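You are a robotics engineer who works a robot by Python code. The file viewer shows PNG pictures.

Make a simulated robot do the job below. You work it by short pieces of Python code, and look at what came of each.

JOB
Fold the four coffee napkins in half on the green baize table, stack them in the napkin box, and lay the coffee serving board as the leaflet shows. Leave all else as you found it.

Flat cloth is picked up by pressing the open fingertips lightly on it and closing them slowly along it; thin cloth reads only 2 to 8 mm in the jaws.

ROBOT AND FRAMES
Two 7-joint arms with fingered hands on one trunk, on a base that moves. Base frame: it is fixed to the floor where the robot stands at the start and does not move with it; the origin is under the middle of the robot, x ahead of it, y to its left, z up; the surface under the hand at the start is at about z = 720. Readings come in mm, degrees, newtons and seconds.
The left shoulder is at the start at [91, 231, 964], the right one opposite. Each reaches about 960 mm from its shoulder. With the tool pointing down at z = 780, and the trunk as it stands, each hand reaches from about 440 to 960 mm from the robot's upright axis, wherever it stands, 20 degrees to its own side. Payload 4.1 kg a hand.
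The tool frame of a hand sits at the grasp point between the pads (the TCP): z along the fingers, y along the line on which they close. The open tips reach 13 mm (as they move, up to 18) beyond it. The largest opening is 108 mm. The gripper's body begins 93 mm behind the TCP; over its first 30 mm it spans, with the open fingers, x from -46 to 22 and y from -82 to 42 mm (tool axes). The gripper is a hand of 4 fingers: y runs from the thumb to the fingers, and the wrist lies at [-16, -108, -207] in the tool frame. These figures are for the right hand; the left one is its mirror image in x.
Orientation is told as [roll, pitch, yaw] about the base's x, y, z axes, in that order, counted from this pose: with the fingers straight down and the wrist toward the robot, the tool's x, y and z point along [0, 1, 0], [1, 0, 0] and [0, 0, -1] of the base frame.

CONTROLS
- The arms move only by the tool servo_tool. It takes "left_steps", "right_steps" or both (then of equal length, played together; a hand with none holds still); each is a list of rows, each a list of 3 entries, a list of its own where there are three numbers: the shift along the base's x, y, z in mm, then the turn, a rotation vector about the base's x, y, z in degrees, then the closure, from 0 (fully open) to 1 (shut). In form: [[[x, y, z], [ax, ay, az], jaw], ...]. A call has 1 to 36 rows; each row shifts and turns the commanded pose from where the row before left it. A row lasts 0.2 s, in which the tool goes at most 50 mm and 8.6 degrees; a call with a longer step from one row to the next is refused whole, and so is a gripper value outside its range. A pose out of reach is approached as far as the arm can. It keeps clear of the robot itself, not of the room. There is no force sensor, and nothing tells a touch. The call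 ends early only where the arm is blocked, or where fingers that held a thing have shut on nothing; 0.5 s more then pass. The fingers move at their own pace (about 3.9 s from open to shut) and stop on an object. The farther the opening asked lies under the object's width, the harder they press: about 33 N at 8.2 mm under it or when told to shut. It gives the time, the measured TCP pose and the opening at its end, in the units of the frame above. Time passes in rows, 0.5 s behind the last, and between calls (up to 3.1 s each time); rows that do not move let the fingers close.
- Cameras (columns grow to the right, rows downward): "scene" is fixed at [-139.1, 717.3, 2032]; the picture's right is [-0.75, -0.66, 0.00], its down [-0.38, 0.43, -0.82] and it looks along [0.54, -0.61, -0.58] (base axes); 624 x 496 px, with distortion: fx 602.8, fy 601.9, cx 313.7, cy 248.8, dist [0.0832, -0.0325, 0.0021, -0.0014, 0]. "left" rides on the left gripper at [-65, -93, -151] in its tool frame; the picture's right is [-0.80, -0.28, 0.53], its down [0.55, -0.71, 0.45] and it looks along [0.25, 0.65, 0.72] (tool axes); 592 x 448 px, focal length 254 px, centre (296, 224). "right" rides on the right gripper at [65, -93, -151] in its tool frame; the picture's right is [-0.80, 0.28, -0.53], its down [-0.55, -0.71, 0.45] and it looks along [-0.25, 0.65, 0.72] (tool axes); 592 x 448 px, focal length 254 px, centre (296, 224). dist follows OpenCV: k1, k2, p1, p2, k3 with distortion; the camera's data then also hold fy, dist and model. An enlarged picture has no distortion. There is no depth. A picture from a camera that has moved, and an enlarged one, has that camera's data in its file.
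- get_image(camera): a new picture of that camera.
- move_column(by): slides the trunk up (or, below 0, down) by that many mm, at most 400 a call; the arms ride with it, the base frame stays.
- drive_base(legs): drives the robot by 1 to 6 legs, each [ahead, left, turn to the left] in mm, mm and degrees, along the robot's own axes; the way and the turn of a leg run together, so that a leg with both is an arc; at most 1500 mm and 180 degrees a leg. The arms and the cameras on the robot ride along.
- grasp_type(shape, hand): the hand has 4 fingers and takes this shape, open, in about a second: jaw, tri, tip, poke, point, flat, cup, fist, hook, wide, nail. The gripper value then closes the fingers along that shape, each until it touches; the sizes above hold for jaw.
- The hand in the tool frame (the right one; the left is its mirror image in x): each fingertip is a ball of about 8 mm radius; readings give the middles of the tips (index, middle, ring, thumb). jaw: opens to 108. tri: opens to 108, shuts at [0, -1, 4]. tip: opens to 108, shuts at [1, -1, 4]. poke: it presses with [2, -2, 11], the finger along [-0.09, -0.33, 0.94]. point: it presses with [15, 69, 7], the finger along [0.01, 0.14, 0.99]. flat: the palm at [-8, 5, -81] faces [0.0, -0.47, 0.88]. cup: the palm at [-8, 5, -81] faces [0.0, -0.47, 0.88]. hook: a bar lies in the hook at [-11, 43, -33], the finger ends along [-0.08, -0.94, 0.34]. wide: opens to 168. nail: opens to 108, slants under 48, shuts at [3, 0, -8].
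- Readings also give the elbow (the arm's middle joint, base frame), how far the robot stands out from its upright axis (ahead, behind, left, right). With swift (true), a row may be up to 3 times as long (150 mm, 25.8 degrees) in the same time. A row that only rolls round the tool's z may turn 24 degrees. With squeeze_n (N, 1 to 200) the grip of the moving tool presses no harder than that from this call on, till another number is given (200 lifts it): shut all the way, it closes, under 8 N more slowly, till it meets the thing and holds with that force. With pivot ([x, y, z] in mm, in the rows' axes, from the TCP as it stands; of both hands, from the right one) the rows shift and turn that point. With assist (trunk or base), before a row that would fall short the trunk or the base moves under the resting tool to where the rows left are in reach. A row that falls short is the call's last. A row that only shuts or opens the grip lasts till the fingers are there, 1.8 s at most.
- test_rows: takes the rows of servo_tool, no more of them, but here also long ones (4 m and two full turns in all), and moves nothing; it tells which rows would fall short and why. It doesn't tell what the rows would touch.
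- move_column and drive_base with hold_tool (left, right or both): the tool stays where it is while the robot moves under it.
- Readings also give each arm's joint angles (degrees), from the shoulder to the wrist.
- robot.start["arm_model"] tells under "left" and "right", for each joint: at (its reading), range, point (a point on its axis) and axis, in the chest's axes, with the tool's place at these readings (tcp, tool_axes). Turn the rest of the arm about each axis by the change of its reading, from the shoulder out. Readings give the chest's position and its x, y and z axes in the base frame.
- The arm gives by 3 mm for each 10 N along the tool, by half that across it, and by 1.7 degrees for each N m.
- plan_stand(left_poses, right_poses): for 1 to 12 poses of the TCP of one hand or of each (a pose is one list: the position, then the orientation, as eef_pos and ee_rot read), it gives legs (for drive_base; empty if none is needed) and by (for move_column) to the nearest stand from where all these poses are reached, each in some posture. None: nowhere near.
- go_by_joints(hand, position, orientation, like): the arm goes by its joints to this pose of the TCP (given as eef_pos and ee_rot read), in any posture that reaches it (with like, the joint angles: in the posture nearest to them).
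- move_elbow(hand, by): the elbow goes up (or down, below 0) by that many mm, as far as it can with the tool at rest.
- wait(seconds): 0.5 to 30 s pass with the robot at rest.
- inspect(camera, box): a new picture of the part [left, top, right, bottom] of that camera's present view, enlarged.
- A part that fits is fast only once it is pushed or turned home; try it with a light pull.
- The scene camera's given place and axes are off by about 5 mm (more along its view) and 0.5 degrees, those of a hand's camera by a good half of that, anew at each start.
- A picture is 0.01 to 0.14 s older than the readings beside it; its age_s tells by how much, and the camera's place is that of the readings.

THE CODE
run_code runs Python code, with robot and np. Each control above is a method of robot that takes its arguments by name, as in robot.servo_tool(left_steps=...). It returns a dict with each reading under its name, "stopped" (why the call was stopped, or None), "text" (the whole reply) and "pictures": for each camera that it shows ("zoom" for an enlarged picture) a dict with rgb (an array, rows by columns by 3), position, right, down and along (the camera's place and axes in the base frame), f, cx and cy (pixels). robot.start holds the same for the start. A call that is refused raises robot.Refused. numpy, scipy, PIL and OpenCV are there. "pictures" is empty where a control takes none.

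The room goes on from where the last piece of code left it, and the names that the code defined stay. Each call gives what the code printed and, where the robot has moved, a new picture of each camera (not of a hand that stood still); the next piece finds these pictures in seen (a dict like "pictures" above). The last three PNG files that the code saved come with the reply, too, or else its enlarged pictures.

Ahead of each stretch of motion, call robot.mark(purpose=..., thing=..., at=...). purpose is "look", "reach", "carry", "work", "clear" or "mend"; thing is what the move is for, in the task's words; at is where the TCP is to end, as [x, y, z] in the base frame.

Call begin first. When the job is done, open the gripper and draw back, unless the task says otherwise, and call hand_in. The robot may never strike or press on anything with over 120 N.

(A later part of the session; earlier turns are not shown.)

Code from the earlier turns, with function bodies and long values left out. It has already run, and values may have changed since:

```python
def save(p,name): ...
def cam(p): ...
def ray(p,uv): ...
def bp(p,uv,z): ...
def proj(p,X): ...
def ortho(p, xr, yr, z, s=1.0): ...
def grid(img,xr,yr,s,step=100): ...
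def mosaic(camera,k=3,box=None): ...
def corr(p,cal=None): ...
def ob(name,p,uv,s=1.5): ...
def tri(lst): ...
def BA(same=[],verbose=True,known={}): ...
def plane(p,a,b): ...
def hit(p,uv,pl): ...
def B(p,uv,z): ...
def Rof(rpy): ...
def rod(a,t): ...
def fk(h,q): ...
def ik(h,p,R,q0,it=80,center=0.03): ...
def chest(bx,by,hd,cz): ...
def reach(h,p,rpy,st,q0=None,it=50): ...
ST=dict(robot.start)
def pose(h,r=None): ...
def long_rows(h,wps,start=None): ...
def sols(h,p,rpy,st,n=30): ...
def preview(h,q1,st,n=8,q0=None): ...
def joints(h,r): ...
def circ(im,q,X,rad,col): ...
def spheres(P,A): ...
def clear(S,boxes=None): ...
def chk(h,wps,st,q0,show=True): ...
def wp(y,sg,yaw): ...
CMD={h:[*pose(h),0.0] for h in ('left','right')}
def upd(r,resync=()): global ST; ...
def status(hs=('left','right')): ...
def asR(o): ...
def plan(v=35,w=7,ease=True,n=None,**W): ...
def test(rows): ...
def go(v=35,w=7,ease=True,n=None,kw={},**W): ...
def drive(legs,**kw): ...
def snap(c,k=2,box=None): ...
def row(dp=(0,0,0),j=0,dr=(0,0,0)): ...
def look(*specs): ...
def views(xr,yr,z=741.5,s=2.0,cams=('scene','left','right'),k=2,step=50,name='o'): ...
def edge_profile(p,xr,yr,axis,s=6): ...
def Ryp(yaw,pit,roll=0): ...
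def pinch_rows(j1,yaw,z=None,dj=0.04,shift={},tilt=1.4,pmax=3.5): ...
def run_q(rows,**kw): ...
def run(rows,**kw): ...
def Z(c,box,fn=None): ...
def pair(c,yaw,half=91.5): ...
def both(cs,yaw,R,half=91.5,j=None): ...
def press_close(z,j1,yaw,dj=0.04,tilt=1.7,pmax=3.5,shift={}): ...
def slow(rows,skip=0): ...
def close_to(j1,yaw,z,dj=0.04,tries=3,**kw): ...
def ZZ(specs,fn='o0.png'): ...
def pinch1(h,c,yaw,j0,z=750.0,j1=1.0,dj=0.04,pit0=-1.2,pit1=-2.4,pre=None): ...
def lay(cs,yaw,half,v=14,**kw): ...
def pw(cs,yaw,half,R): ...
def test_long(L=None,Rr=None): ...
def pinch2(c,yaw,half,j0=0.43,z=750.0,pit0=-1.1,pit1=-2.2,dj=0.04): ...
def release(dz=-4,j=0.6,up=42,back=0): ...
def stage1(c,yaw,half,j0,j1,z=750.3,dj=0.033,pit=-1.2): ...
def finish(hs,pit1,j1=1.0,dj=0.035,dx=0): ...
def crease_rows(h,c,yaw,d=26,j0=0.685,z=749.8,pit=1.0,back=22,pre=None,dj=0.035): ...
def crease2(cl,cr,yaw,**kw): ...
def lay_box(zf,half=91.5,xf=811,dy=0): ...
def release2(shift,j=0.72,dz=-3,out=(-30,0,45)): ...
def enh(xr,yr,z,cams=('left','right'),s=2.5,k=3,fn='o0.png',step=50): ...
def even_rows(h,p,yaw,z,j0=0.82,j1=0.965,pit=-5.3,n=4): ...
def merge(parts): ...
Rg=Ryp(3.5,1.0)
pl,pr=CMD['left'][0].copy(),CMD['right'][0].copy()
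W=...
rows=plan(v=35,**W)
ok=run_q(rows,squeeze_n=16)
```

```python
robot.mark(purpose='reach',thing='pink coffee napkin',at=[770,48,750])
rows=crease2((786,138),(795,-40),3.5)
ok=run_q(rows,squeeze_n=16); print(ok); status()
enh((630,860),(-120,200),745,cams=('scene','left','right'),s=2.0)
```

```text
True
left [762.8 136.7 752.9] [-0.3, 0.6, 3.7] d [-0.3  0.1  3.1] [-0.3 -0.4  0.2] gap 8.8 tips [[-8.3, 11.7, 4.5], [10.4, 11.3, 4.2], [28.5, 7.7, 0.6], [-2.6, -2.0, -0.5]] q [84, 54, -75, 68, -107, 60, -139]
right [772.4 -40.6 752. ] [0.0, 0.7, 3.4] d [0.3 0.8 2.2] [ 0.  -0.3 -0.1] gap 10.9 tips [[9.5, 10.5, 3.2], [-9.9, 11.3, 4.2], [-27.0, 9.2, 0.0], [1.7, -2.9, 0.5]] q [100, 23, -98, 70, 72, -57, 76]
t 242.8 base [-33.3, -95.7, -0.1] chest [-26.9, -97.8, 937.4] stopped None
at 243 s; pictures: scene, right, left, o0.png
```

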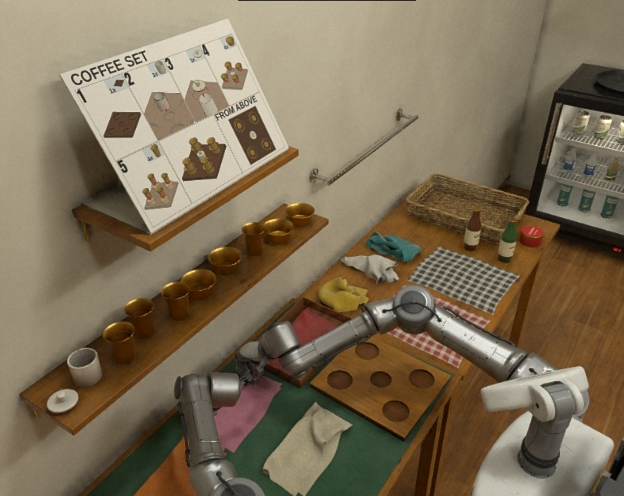

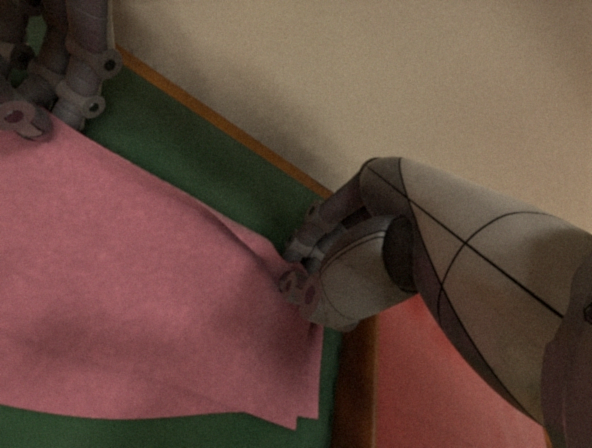

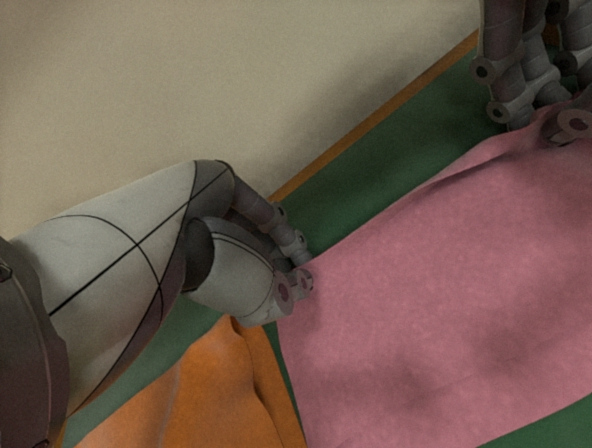

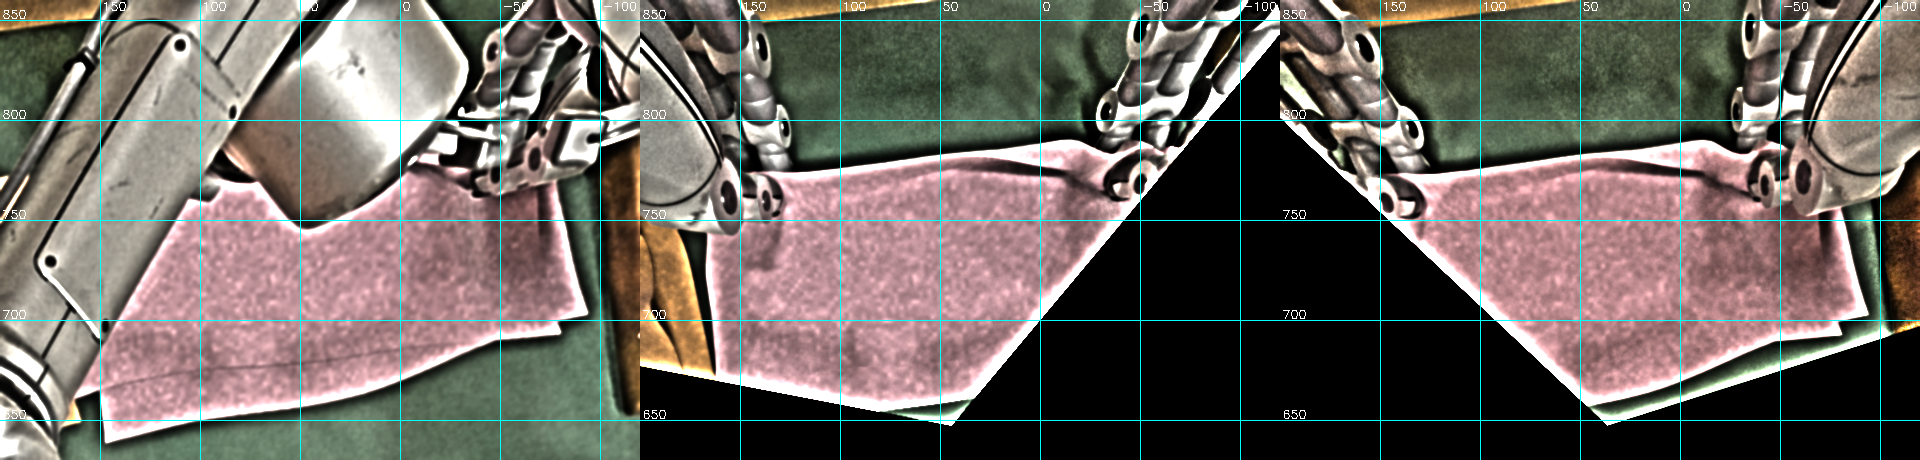

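```python
robot.mark(purpose='carry',thing='pink coffee napkin',at=[811,-255,777])
pl,pr=CMD['left'][0].copy(),CMD['right'][0].copy()
rows=plan(v=10,left=[(pl+[-6,0,40],None)],right=[(pr+[-6,0,40],None)])
ok=run_q(rows); print(ok); status()
```

```text
True
left [757.  136.9 790.3] [-0.2, 0.9, 3.7] d [-0.1  0.3  0.5] [-0.2 -0.1  0.2] gap 6.5 tips [[-7.5, 10.9, 4.4], [10.4, 11.3, 4.2], [27.8, 5.7, 0.3], [-2.2, -3.3, 0.3]] q [86, 56, -74, 70, -105, 63, -140]
right [765.5 -40.7 790.4] [-0.1, 0.9, 3.4] d [-0.6  0.7  0.6] [-0.1 -0.1 -0.1] gap 6.5 tips [[7.9, 11.5, 4.2], [-10.4, 10.9, 4.4], [-27.3, 5.6, 0.3], [1.8, -3.8, 1.1]] q [103, 24, -97, 73, 75, -59, 75]
t 244.7 base [-33.3, -95.7, -0.1] chest [-26.0, -97.7, 937.0] stopped None
at 245 s; pictures: scene, right, left
```

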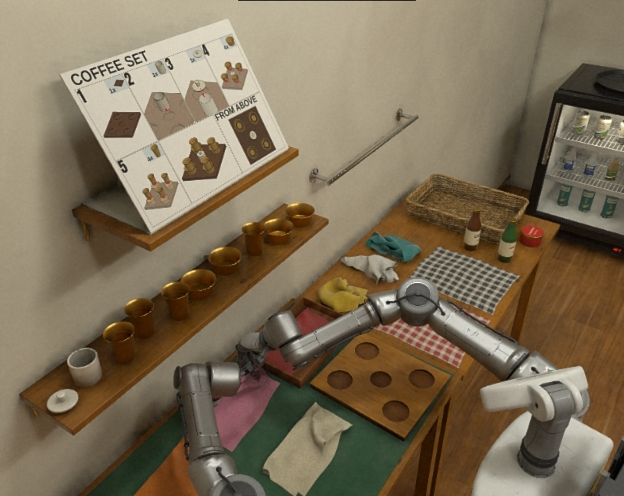

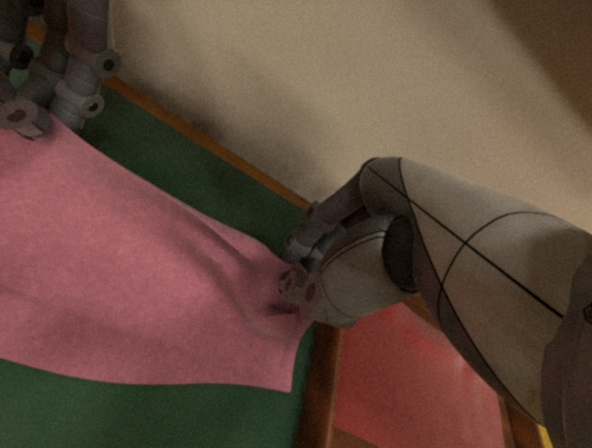

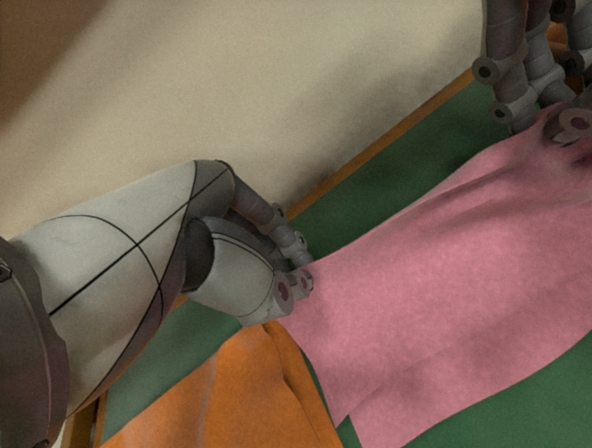

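```python
A=both([(745,46,855)],3.5,Ryp(3.5,-1),89.3); Bq=both([(712,10,903),(676,-140,906)],5,Ryp(5,-4),89.5); C=both([(668,-268,900)],7.4,Ryp(7.4,-6),89.5)
W={h:[A[h][0]+(18,),Bq[h][0]+(20,),Bq[h][1]+(28,),C[h][0]+(24,)] for h in ('left','right')}
rows=plan(v=22,**W); test(rows)
ok=run_q(rows); print(ok); status()
views((640,900),(-430,-70),z=750,s=1.7)
```

```text
20 rows: every row is in reach
True
left [ 655.9 -178.5  900.8] [0.0, -5.8, 7.2] d [-0.6  0.7  0.8] [-0.   0.2 -0.2] gap 6.5 tips [[-10.4, 9.7, 4.3], [10.4, 11.3, 4.2], [27.8, 5.7, 0.3], [-1.8, -2.3, 0.1]] q [108, 29, -75, 74, -113, 85, -104]
right [ 679.1 -355.5  900.3] [-0.1, -5.8, 7.2] d [-0.4  1.3  0.3] [-0.1  0.2 -0.2] gap 5.8 tips [[8.6, 10.9, 3.4], [-10.4, 10.9, 4.4], [-26.9, 5.0, -0.1], [1.8, -3.8, 1.1]] q [105, 75, -96, 112, 72, -53, 62]
t 251.6 base [-33.3, -95.7, -0.1] chest [-26.7, -99.9, 937.3] stopped None
at 252 s; pictures: scene, right, left, o0.png
```

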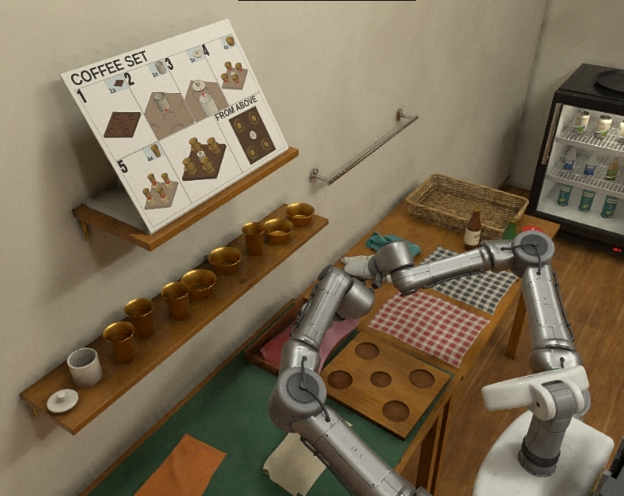

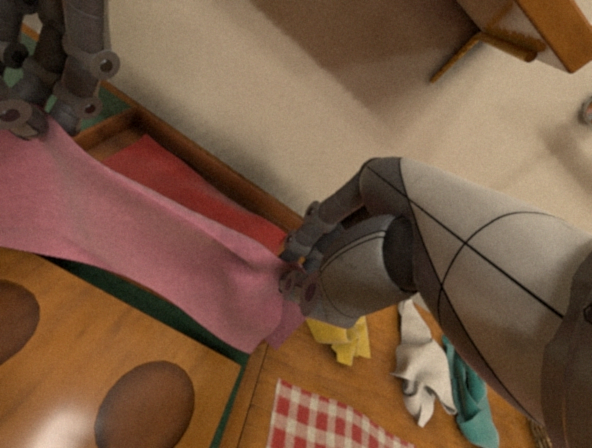

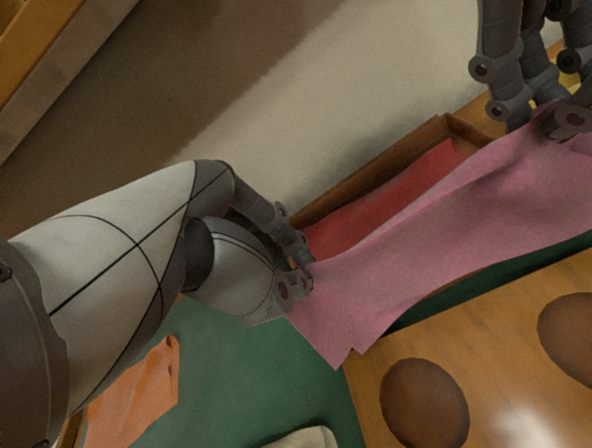

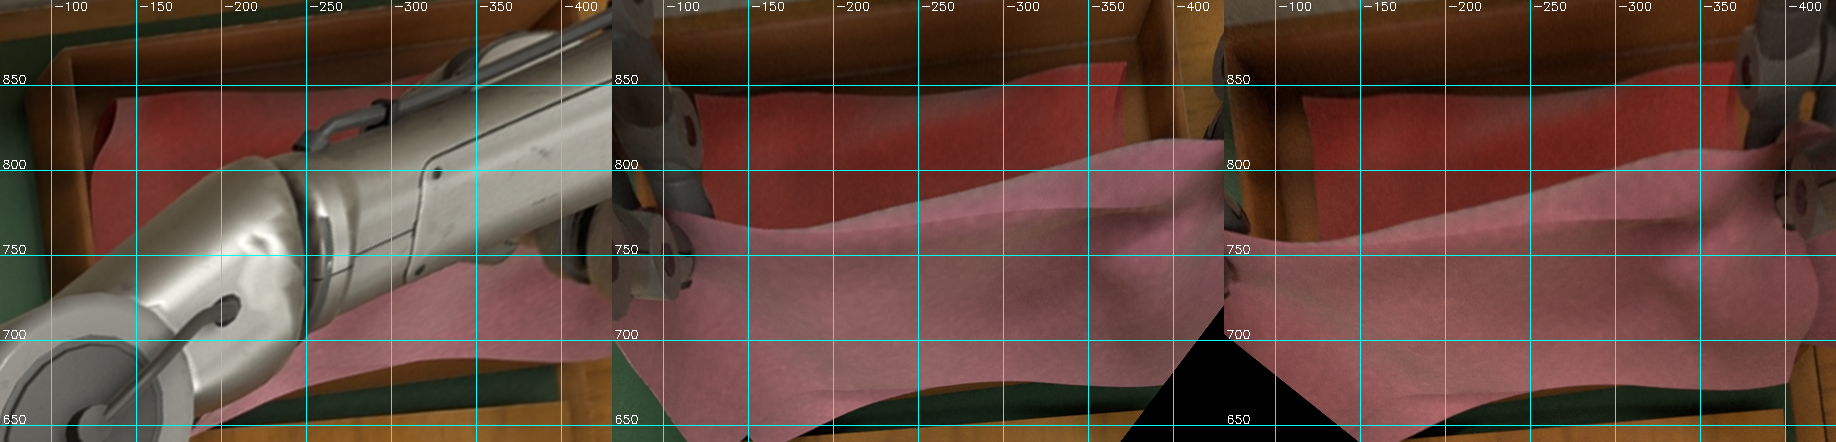

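```python
robot.mark(purpose='carry',thing='pink coffee napkin',at=[816,-248,773])
cs=[((705,-262,872),7.0),((750,-256,833),6),((790,-251,797),5),((816,-248,774),4.2)]
L=[];Rr=[]
for c,yw in cs:
    a,b=pair(c,yw,89.5); L.append((a,None)); Rr.append((b,None))
rows=plan(v=14,left=L,right=Rr); test(rows)
ok=run_q(rows); print(ok); status()
views((640,900),(-430,-70),z=753,s=1.7)
```

```text
16 rows: every row is in reach
True
left [ 809.3 -158.7  774. ] [0.0, -5.8, 7.2] d [-0.1  0.   0. ] [-0.   0.2 -0.2] gap 6.1 tips [[-10.4, 9.7, 4.3], [10.3, 9.7, 3.1], [27.8, 5.7, 0.3], [-1.8, -2.3, 0.1]] q [96, 15, -77, 37, -117, 64, -124]
right [ 822.8 -336.4  774.3] [-0.1, -6.1, 7.3] d [0.2 0.9 0.3] [-0.1 -0.1 -0.1] gap 5.8 tips [[8.6, 10.9, 3.4], [-10.4, 10.9, 4.4], [-26.9, 5.0, -0.1], [2.6, -2.6, 1.2]] q [93, 53, -99, 80, 70, -40, 55]
t 255.7 base [-33.3, -95.7, -0.1] chest [-25.8, -100.1, 937.5] stopped None
at 258 s; pictures: scene, right, left, o0.png
```

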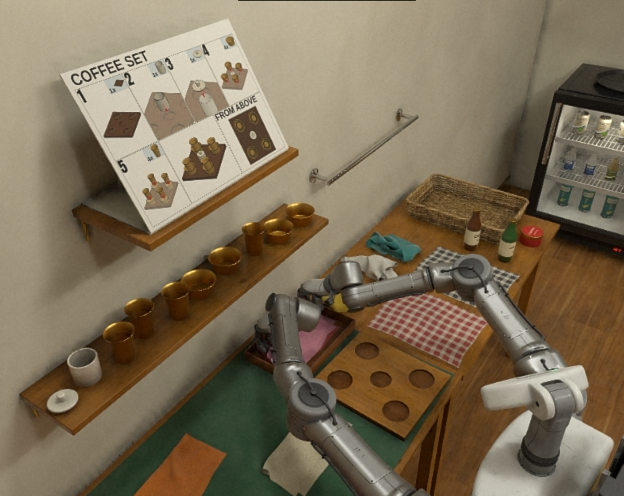

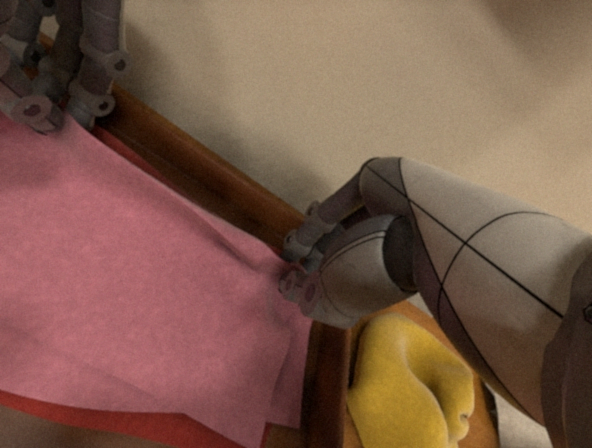

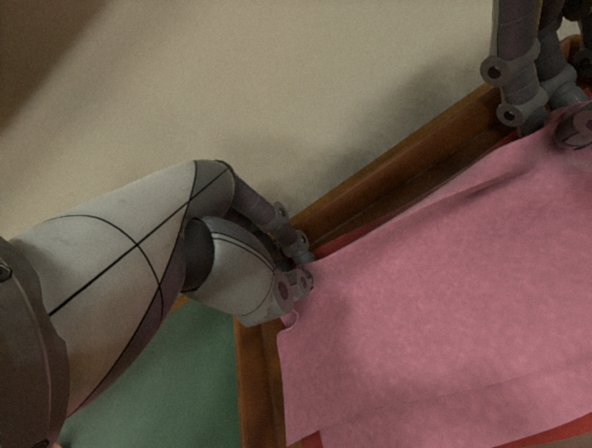

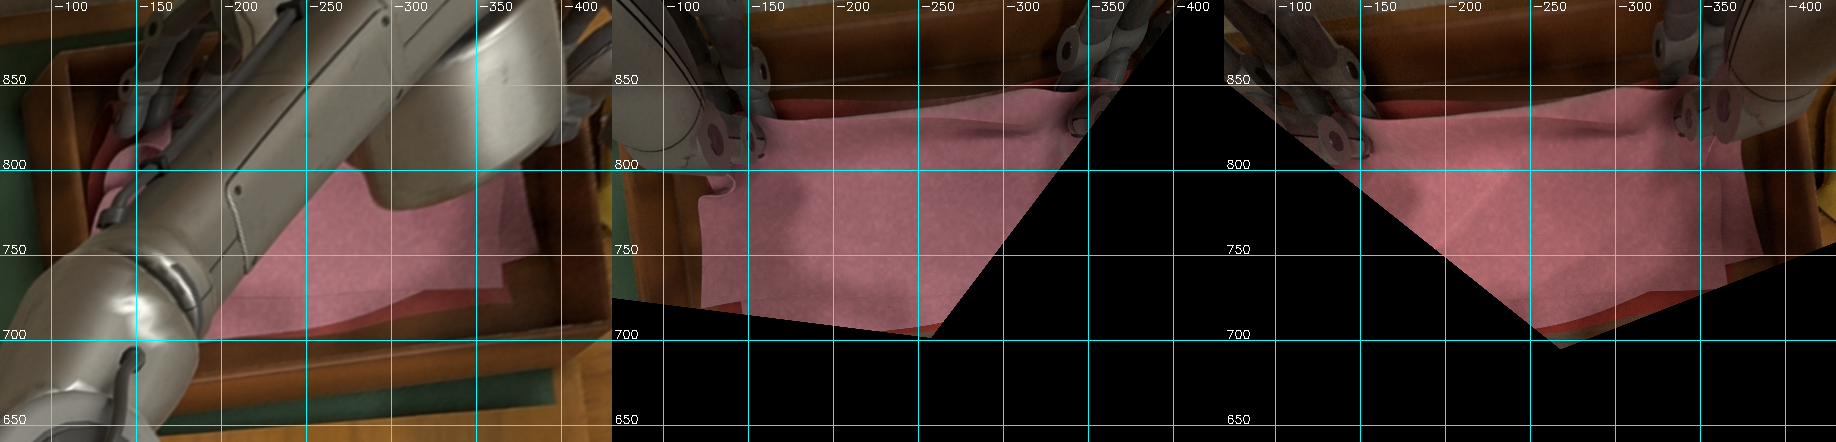

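```python
robot.mark(purpose='clear',thing='pink coffee napkin',at=[746,-240,829])
ok=release2((0,0,0),j=0.72,dz=-4,out=(-70,8,55)); print(ok); status()
enh((640,900),(-430,-70),753,cams=('scene','left','right'),s=1.7)
```

```text
True
left [ 739.9 -149.7  828.8] [0.0, -5.8, 7.2] d [ 0.5  1.  -0.2] [-0.   0.2 -0.2] gap 30.9 tips [[-8.6, 22.4, 4.0], [9.9, 22.9, 4.0], [28.2, 22.8, 0.5], [0.6, -23.5, 3.8]] q [101, 26, -78, 62, -116, 74, -112]
right [ 753.  -328.2  829.4] [-0.1, -6.2, 7.3] d [0.4 1.1 0.4] [-0.1 -0.2 -0.1] gap 29.2 tips [[8.6, 23.2, 5.6], [-8.7, 23.4, 3.7], [-27.8, 23.3, 0.0], [-0.7, -22.8, 3.1]] q [98, 63, -98, 98, 66, -47, 64]
t 262.9 base [-33.3, -95.7, -0.1] chest [-25.8, -100.0, 937.0] stopped None
at 263 s; pictures: scene, right, left, o0.png
```

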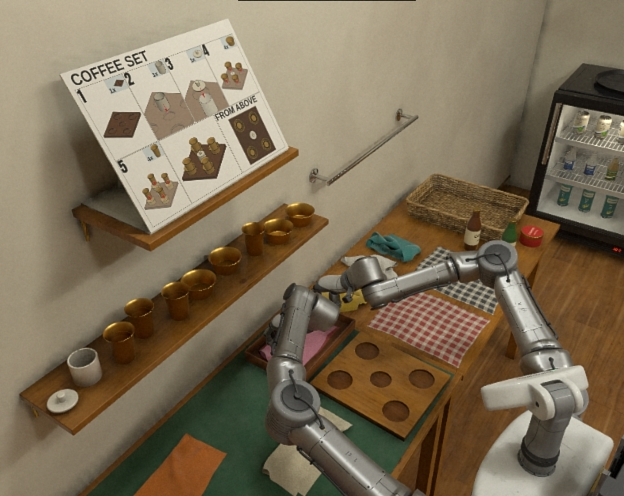

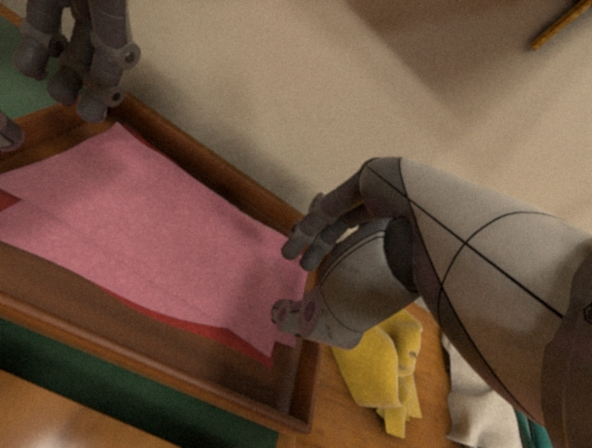

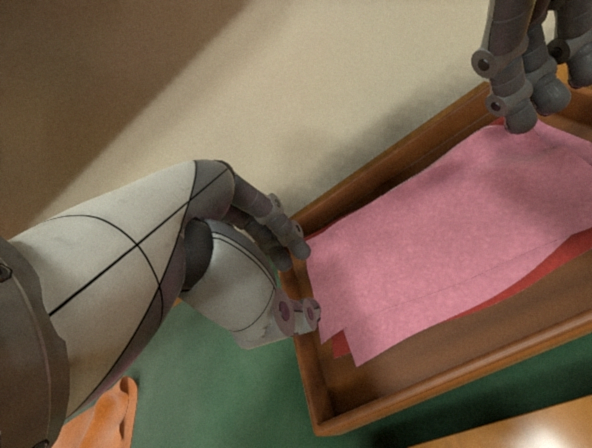

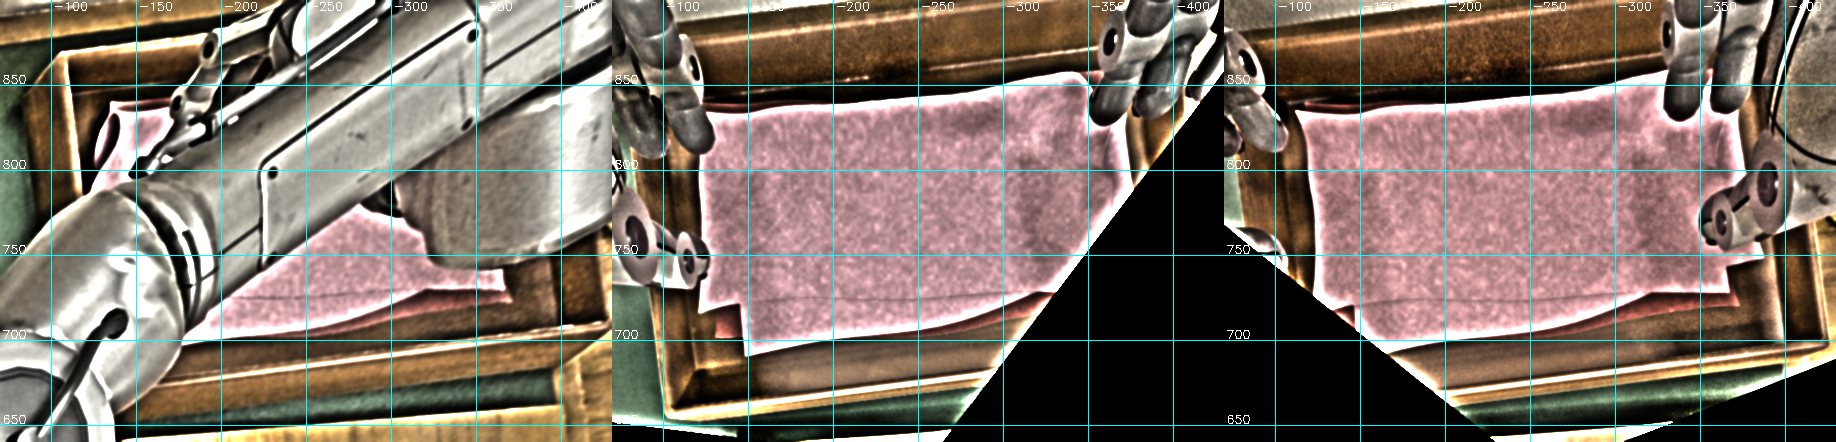

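```python
robot.mark(purpose='reach',thing='cream coffee napkin',at=[566,14,798])
Rg=Ryp(8.3,1.0)
W=dict(left=[((640,-10,826),Ryp(8,-2),0.70),((553,103,798),Rg,0.685)],
       right=[((660,-189,826),Ryp(8,-2),0.70),((579,-76,798),Rg,0.685)])
rows=plan(v=35,**W)
if test(rows): ok=run_q(rows); print(ok); status()
enh((400,640),(-150,180),745,cams=('scene','left','right'),s=1.9)
```

```text
11 rows: every row is in reach
True
left [552.6 103.3 798.5] [0.0, 0.9, 8.2] d [-0.4  0.3  0.5] [ 0.  -0.1 -0.1] gap 34.3 tips [[-8.6, 25.6, 4.7], [8.5, 25.0, 3.7], [28.0, 24.9, 0.1], [2.2, -25.1, 2.9]] q [91, 71, -77, 115, -111, 77, -104]
right [578.9 -75.2 798.8] [0.1, 0.7, 8.2] d [-0.1  0.8  0.8] [ 0.1 -0.3 -0.1] gap 32.6 tips [[9.1, 24.9, 5.2], [-10.0, 24.5, 4.4], [-28.0, 25.4, 0.7], [-1.5, -25.5, 2.9]] q [105, 43, -95, 119, 62, -69, 100]
t 266.4 base [-33.3, -95.7, -0.1] chest [-27.0, -98.1, 937.2] stopped None
at 266 s; pictures: scene, right, left, o0.png
```

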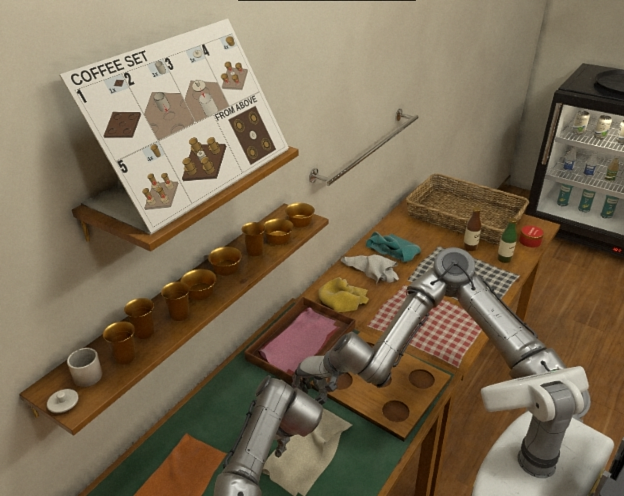

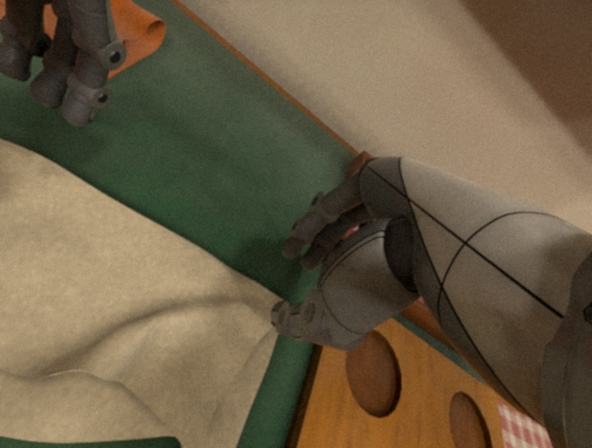

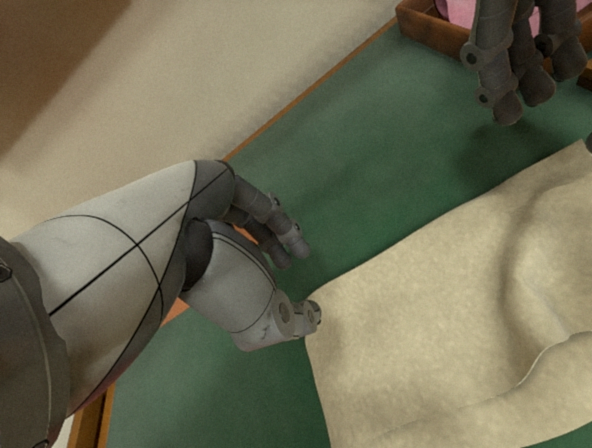

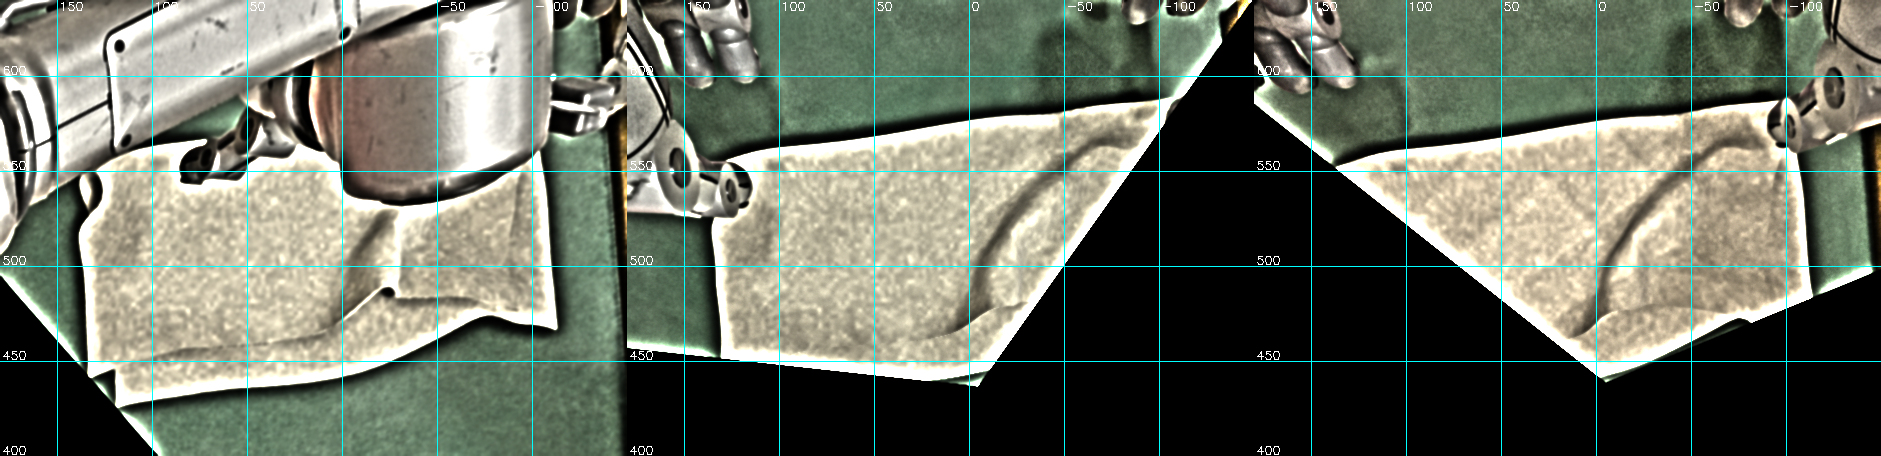

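```python
robot.mark(purpose='reach',thing='cream coffee napkin',at=[548,10,750])
rows=crease2((558,102),(584,-75),8.3)
ok=run_q(rows,squeeze_n=16); print(ok); status()
robot.mark(purpose='carry',thing='cream coffee napkin',at=[816,-248,781])
pl,pr=CMD['left'][0].copy(),CMD['right'][0].copy()
ok=run_q(plan(v=10,left=[(pl+[-3,0,40],None)],right=[(pr+[-3,0,40],None)])); print(ok); status()
```

```text
True
left [535.5  98.6 752.5] [-0.1, 0.6, 8.3] d [ 0.2 -0.1  2.7] [-0.  -0.4  0. ] gap 9.9 tips [[-8.3, 11.2, 4.2], [9.8, 11.4, 2.8], [28.5, 8.1, 0.8], [-1.9, -2.9, -0.7]] q [87, 69, -78, 119, -117, 76, -97]
right [561.6 -77.5 752.1] [0.0, 0.7, 8.2] d [0.3 0.8 2.3] [ 0.  -0.3 -0.1] gap 9.5 tips [[8.0, 10.0, 3.0], [-10.2, 11.3, 3.4], [-27.4, 6.3, 0.7], [2.0, -4.0, 0.3]] q [100, 41, -97, 122, 55, -70, 105]
t 270.2 base [-33.3, -95.7, -0.1] chest [-27.6, -98.0, 938.2] stopped None
True
left [532.   98.7 790.8] [0.0, 0.8, 8.2] d [-0.3  0.   1. ] [ 0.  -0.2 -0.1] gap 7.1 tips [[-8.3, 11.2, 4.2], [9.3, 11.4, 4.1], [27.9, 5.6, 0.1], [-1.9, -2.9, -0.7]] q [91, 71, -77, 119, -112, 78, -100]
right [558.3 -77.7 790.9] [-0.1, 0.8, 8.2] d [0.  0.6 1.1] [-0.1 -0.2 -0.1] gap 3.7 tips [[9.2, 10.0, 4.7], [-10.1, 9.0, 3.0], [-26.5, 5.1, 1.2], [2.0, -3.2, 0.8]] q [105, 43, -95, 123, 61, -70, 103]
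t 272.0 base [-33.3, -95.7, -0.1] chest [-27.3, -98.0, 937.7] stopped None
at 272 s; pictures: scene, right, left
```

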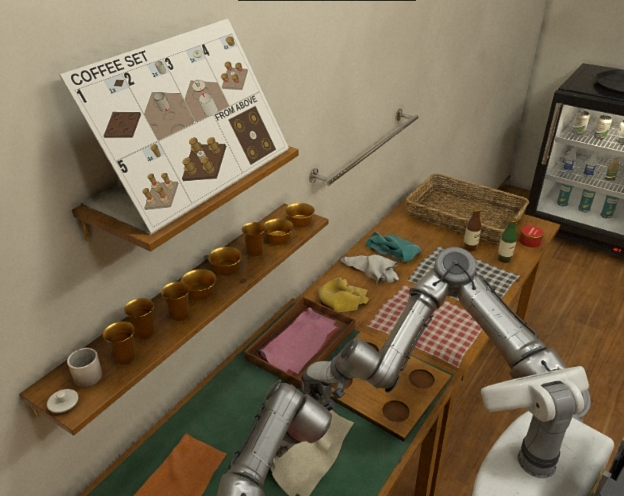

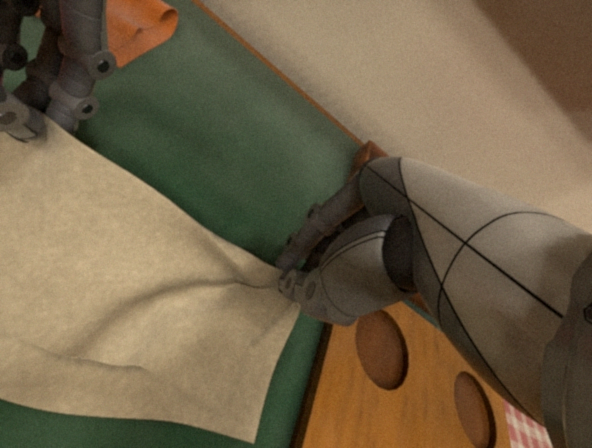

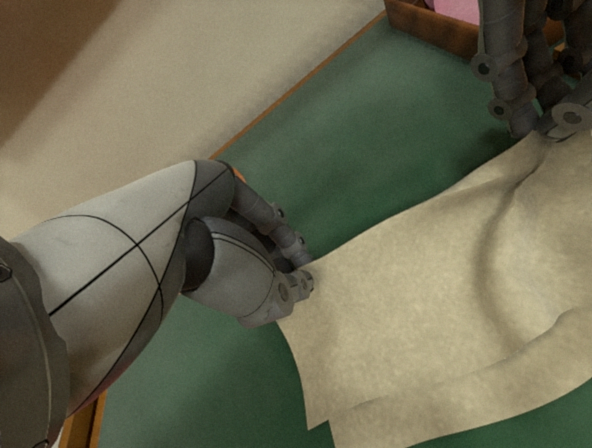

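```python
ZZ([('right',[220,220,360,340]),('left',[460,70,592,200]),('left',[250,220,370,340])],'o1.png')
views((400,640),(-150,180),745,s=1.9)
```

```text
at 279 s; pictures: o1.png, o0.png
```

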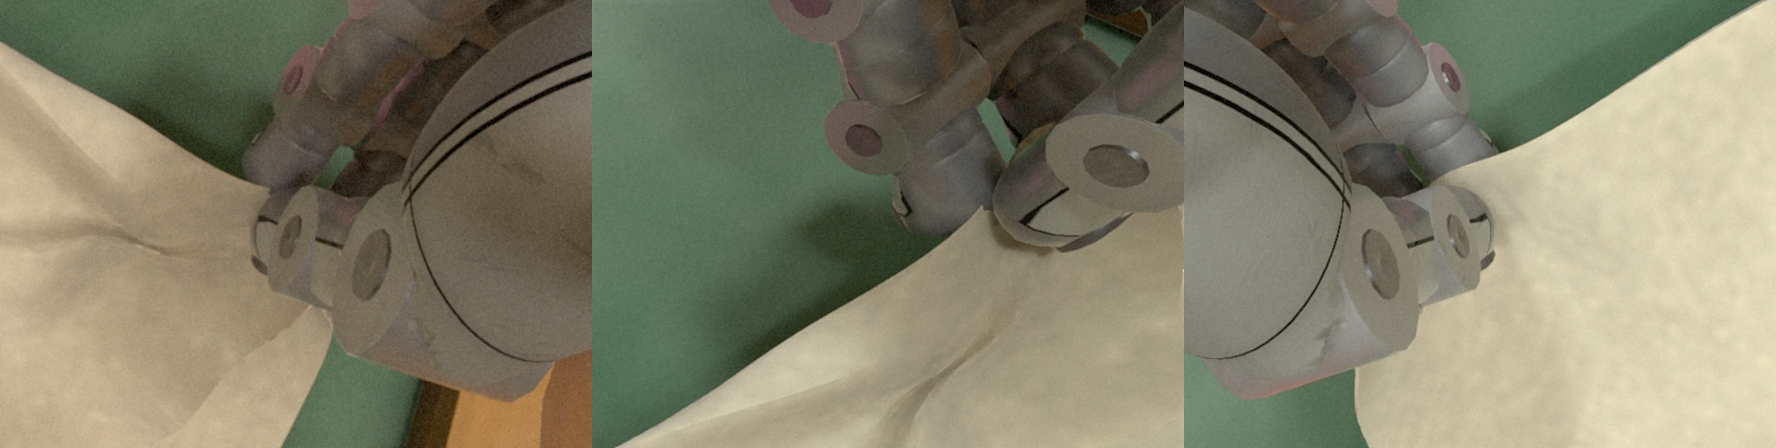

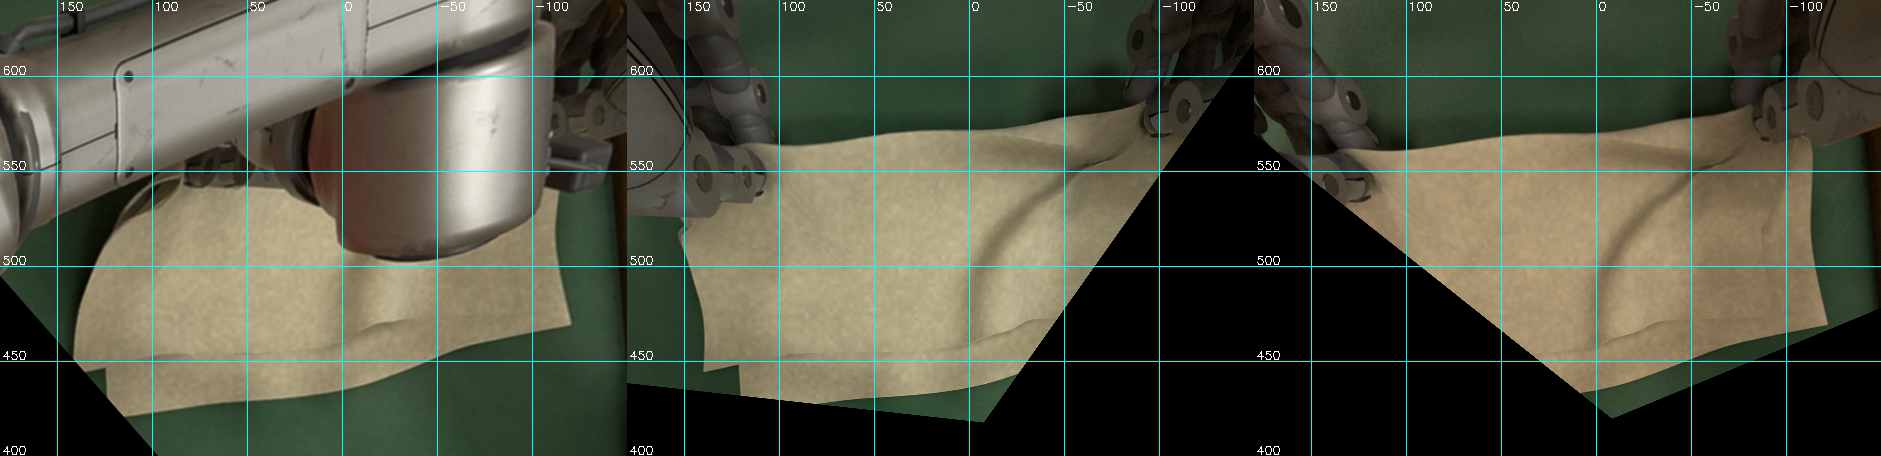

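```python
hf=89.4
segs=[((545,10,855),8.3,-1,14),((565,-25,903),8.1,-3,18),((622,-175,909),7.7,-5,25),((668,-268,904),7.4,-6,22)]
W={'left':[],'right':[]}
for c,yw,pt,v in segs:
    a,b=pair(c,yw,hf); W['left'].append((a,Ryp(yw,pt),None,v)); W['right'].append((b,Ryp(yw,pt),None,v))
rows=plan(v=22,**W)
if test(rows): ok=run_q(rows); print(ok); status()
```

```text
21 rows: every row is in reach
True
left [ 656.3 -179.8  904.8] [-0.1, -6.0, 7.3] d [-0.2 -0.5  0.8] [-0.1 -0.  -0.1] gap 5.4 tips [[-7.9, 9.5, 3.4], [9.6, 11.8, 4.4], [28.1, 5.4, -0.4], [-2.6, -2.7, 1.3]] q [109, 29, -76, 74, -112, 85, -104]
right [ 679.3 -356.3  904.7] [-0.1, -6.0, 7.2] d [-0.2  0.4  0.7] [-0.1 -0.  -0.2] gap 3.7 tips [[9.1, 10.1, 3.5], [-10.4, 7.9, 2.8], [-27.0, 4.5, 1.5], [2.0, -3.2, 0.8]] q [103, 75, -93, 112, 72, -55, 61]
t 288.1 base [-33.3, -95.7, -0.1] chest [-26.8, -100.2, 936.7] stopped None
at 288 s; pictures: scene, right, left
```

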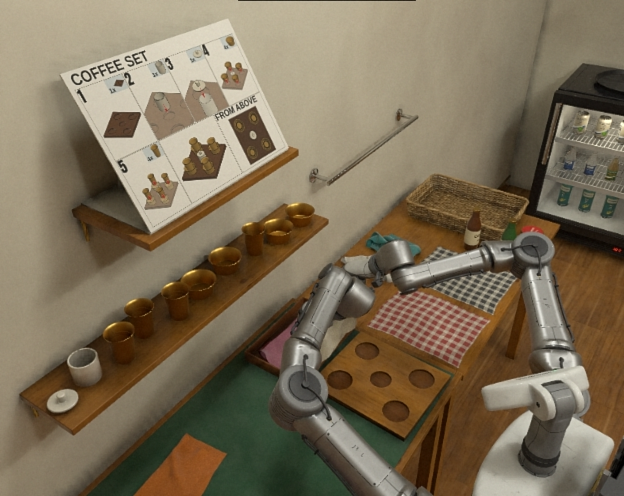

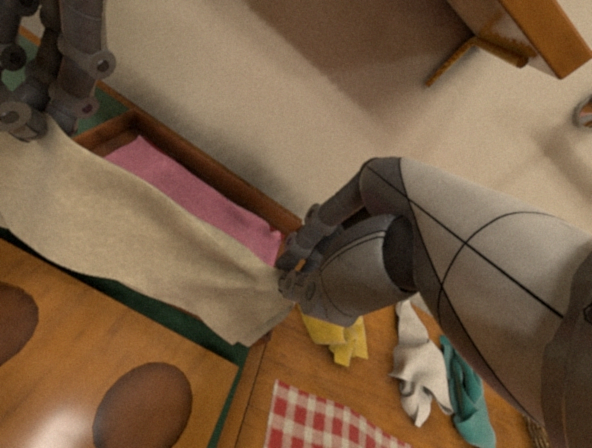

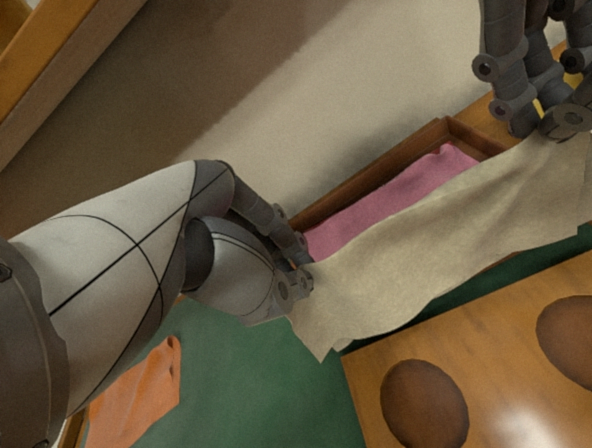

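```python
robot.mark(purpose='carry',thing='cream coffee napkin',at=[823,-248,779])
cs=[((706,-262,877),7.4),((753,-256,838),7.4),((795,-251,802),7.4),((823,-248,779),7.4)]
L=[];Rr=[]
for c,yw in cs:
    a,b=pair(c,yw,hf); L.append((a,None)); Rr.append((b,None))
rows=plan(v=14,left=L,right=Rr)
if test(rows): ok=run_q(rows); print(ok); status()
views((640,900),(-430,-70),z=757,s=1.7)
```

```text
16 rows: every row is in reach
True
left [ 811.9 -159.5  779.9] [0.0, -6.0, 7.3] d [ 0.4 -0.2  0.9] [ 0.  -0.  -0.1] gap 5.4 tips [[-7.9, 9.5, 3.4], [9.6, 11.8, 4.4], [28.1, 5.4, -0.4], [-2.6, -2.7, 1.3]] q [97, 15, -78, 36, -116, 64, -125]
right [ 835.3 -335.7  780.1] [-0.1, -6.0, 7.2] d [0.8 1.  1.1] [-0.1 -0.  -0.2] gap 3.7 tips [[9.1, 10.1, 3.5], [-10.4, 7.9, 2.8], [-27.0, 4.5, 1.5], [2.0, -3.2, 0.8]] q [92, 51, -96, 76, 72, -42, 51]
t 292.3 base [-33.3, -95.7, -0.1] chest [-25.9, -100.0, 937.8] stopped None
at 292 s; pictures: scene, right, left, o0.png
```

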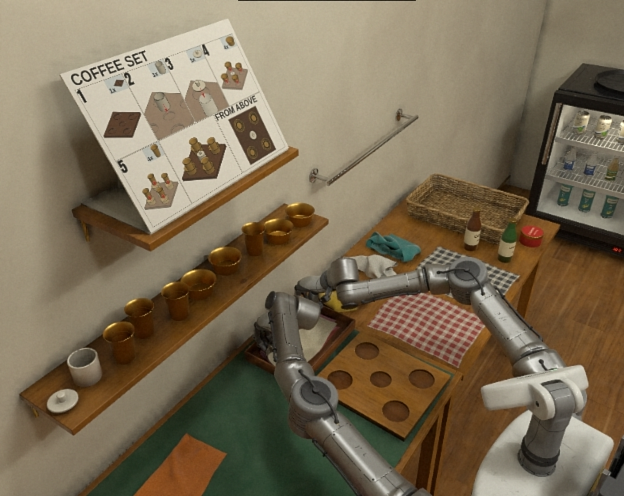

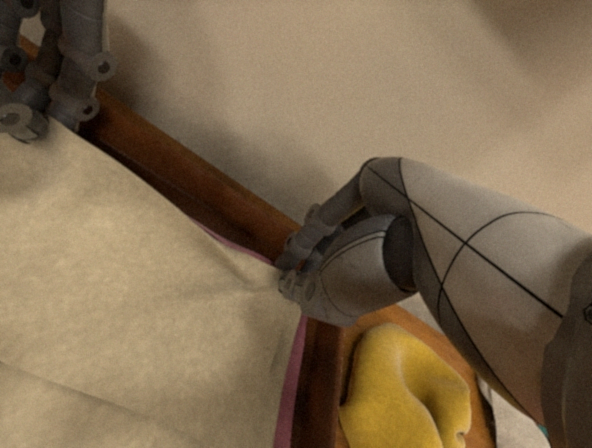

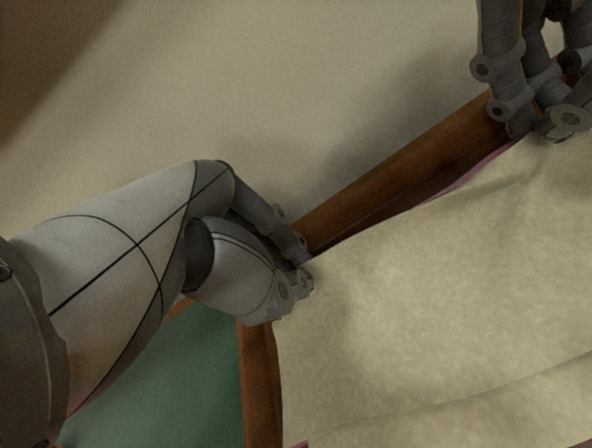

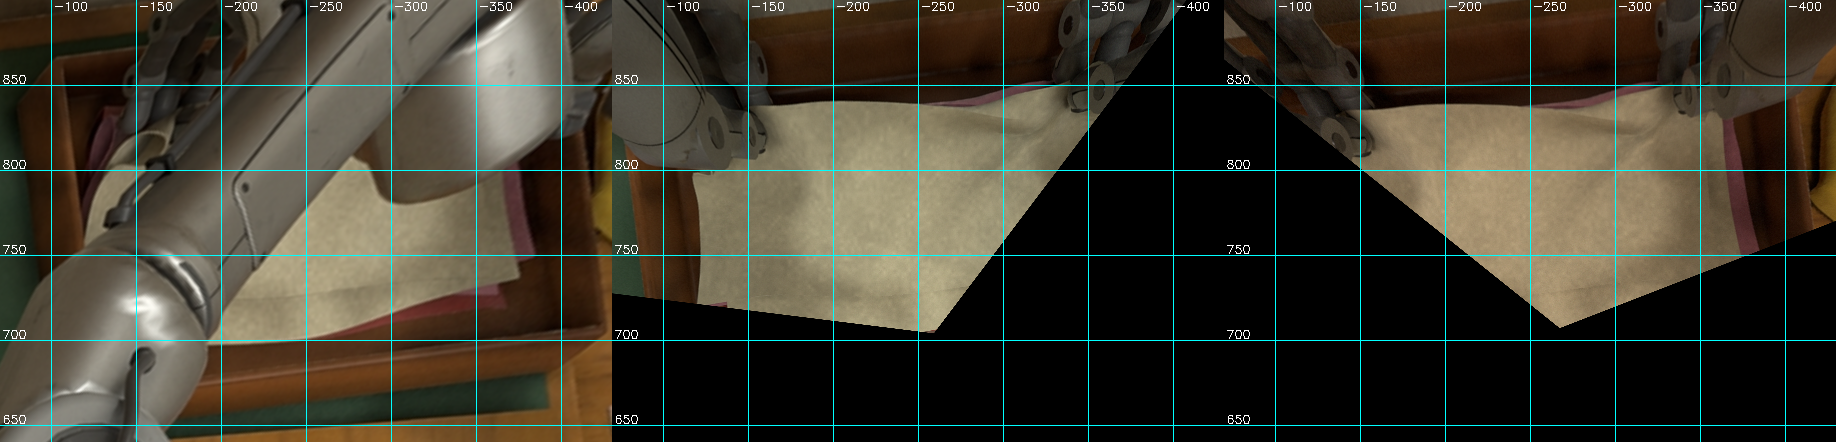

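```python
robot.mark(purpose='clear',thing='cream coffee napkin',at=[753,-243,834])
ok=release2((0,-3,0),j=0.72,dz=-3,out=(-70,8,55)); print(ok); status()
enh((640,900),(-430,-70),757,cams=('scene','left','right'),s=1.7)
qL=np.array(ST['left_joint angles']);qR=np.array(ST['right_joint angles'])
WL=[((720,397,750),[0,1,13]),((690,380,900),[0,-3,12]),((656,-180,904),[0,-6,7.4]),((812,-160,785),[0,-6,7.4])]
WR=[((762,217,750),[0,1,13]),((730,205,900),[0,-3,12]),((679,-356,904),[0,-6,7.4]),((835,-337,785),[0,-6,7.4])]
for st in [(-33,-96,0,938),(0,0,0,938),(0,30,0,938),(-10,60,0,938),(-33,100,0,938),(-80,140,0,938),(-134,175,0,938)]:
    print(st,chk('left',WL,st,qL),chk('right',WR,st,qR))
```

```text
True
left [ 741.6 -153.7  834.9] [-0.1, -6.2, 7.2] d [0.1 0.6 0.9] [-0.1 -0.2 -0.2] gap 31.6 tips [[-8.8, 22.6, 3.7], [9.5, 22.7, 4.0], [28.0, 23.5, -0.1], [1.6, -22.1, 3.3]] q [102, 26, -79, 60, -115, 74, -112]
right [ 764.4 -331.4  835.5] [-0.2, -6.2, 7.2] d [-0.1  0.3  1.5] [-0.2 -0.2 -0.2] gap 29.6 tips [[8.7, 21.8, 4.3], [-10.1, 22.9, 3.3], [-27.6, 22.7, 0.7], [-1.3, -23.2, 2.6]] q [98, 62, -96, 95, 68, -48, 61]
t 296.7 base [-33.3, -95.7, -0.1] chest [-26.4, -99.9, 936.4] stopped None
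(-33, -96, 0, 938) [(14, 80), (15, 50), (38, 155), (27, 36)] [(-1, 106), (-1, 54), (33, 165), (58, 81)]
(0, 0, 0, 938) [(36, 61), (34, 50), (36, 155), (12, 36)] [(25, 83), (35, 32), (31, 165), (63, 81)]
(0, 30, 0, 938) [(40, 58), (38, 50), (33, 155), (-1, 74)] [(31, 83), (40, 32), (33, 165), (66, 81)]
(-10, 60, 0, 938) [(43, 56), (42, 50), (26, 156), (-1, 143)] [(35, 83), (44, 32), (37, 165), (67, 81)]
(-33, 100, 0, 938) [(45, 54), (44, 50), (13, 159), (-1, 174)] [(38, 83), (47, 32), (46, 165), (55, 81)]
(-80, 140, 0, 938) [(42, 57), (42, 50), (-1, 257), (-1, 243)] [(37, 83), (48, 32), (61, 165), (-1, 85)]
(-134, 175, 0, 938) [(33, 63), (36, 50), (-1, 273), (-1, 180)] [(-1, 100), (-1, 248), (-1, 18), (-1, -52)]
at 297 s; pictures: scene, right, left, o0.png
```

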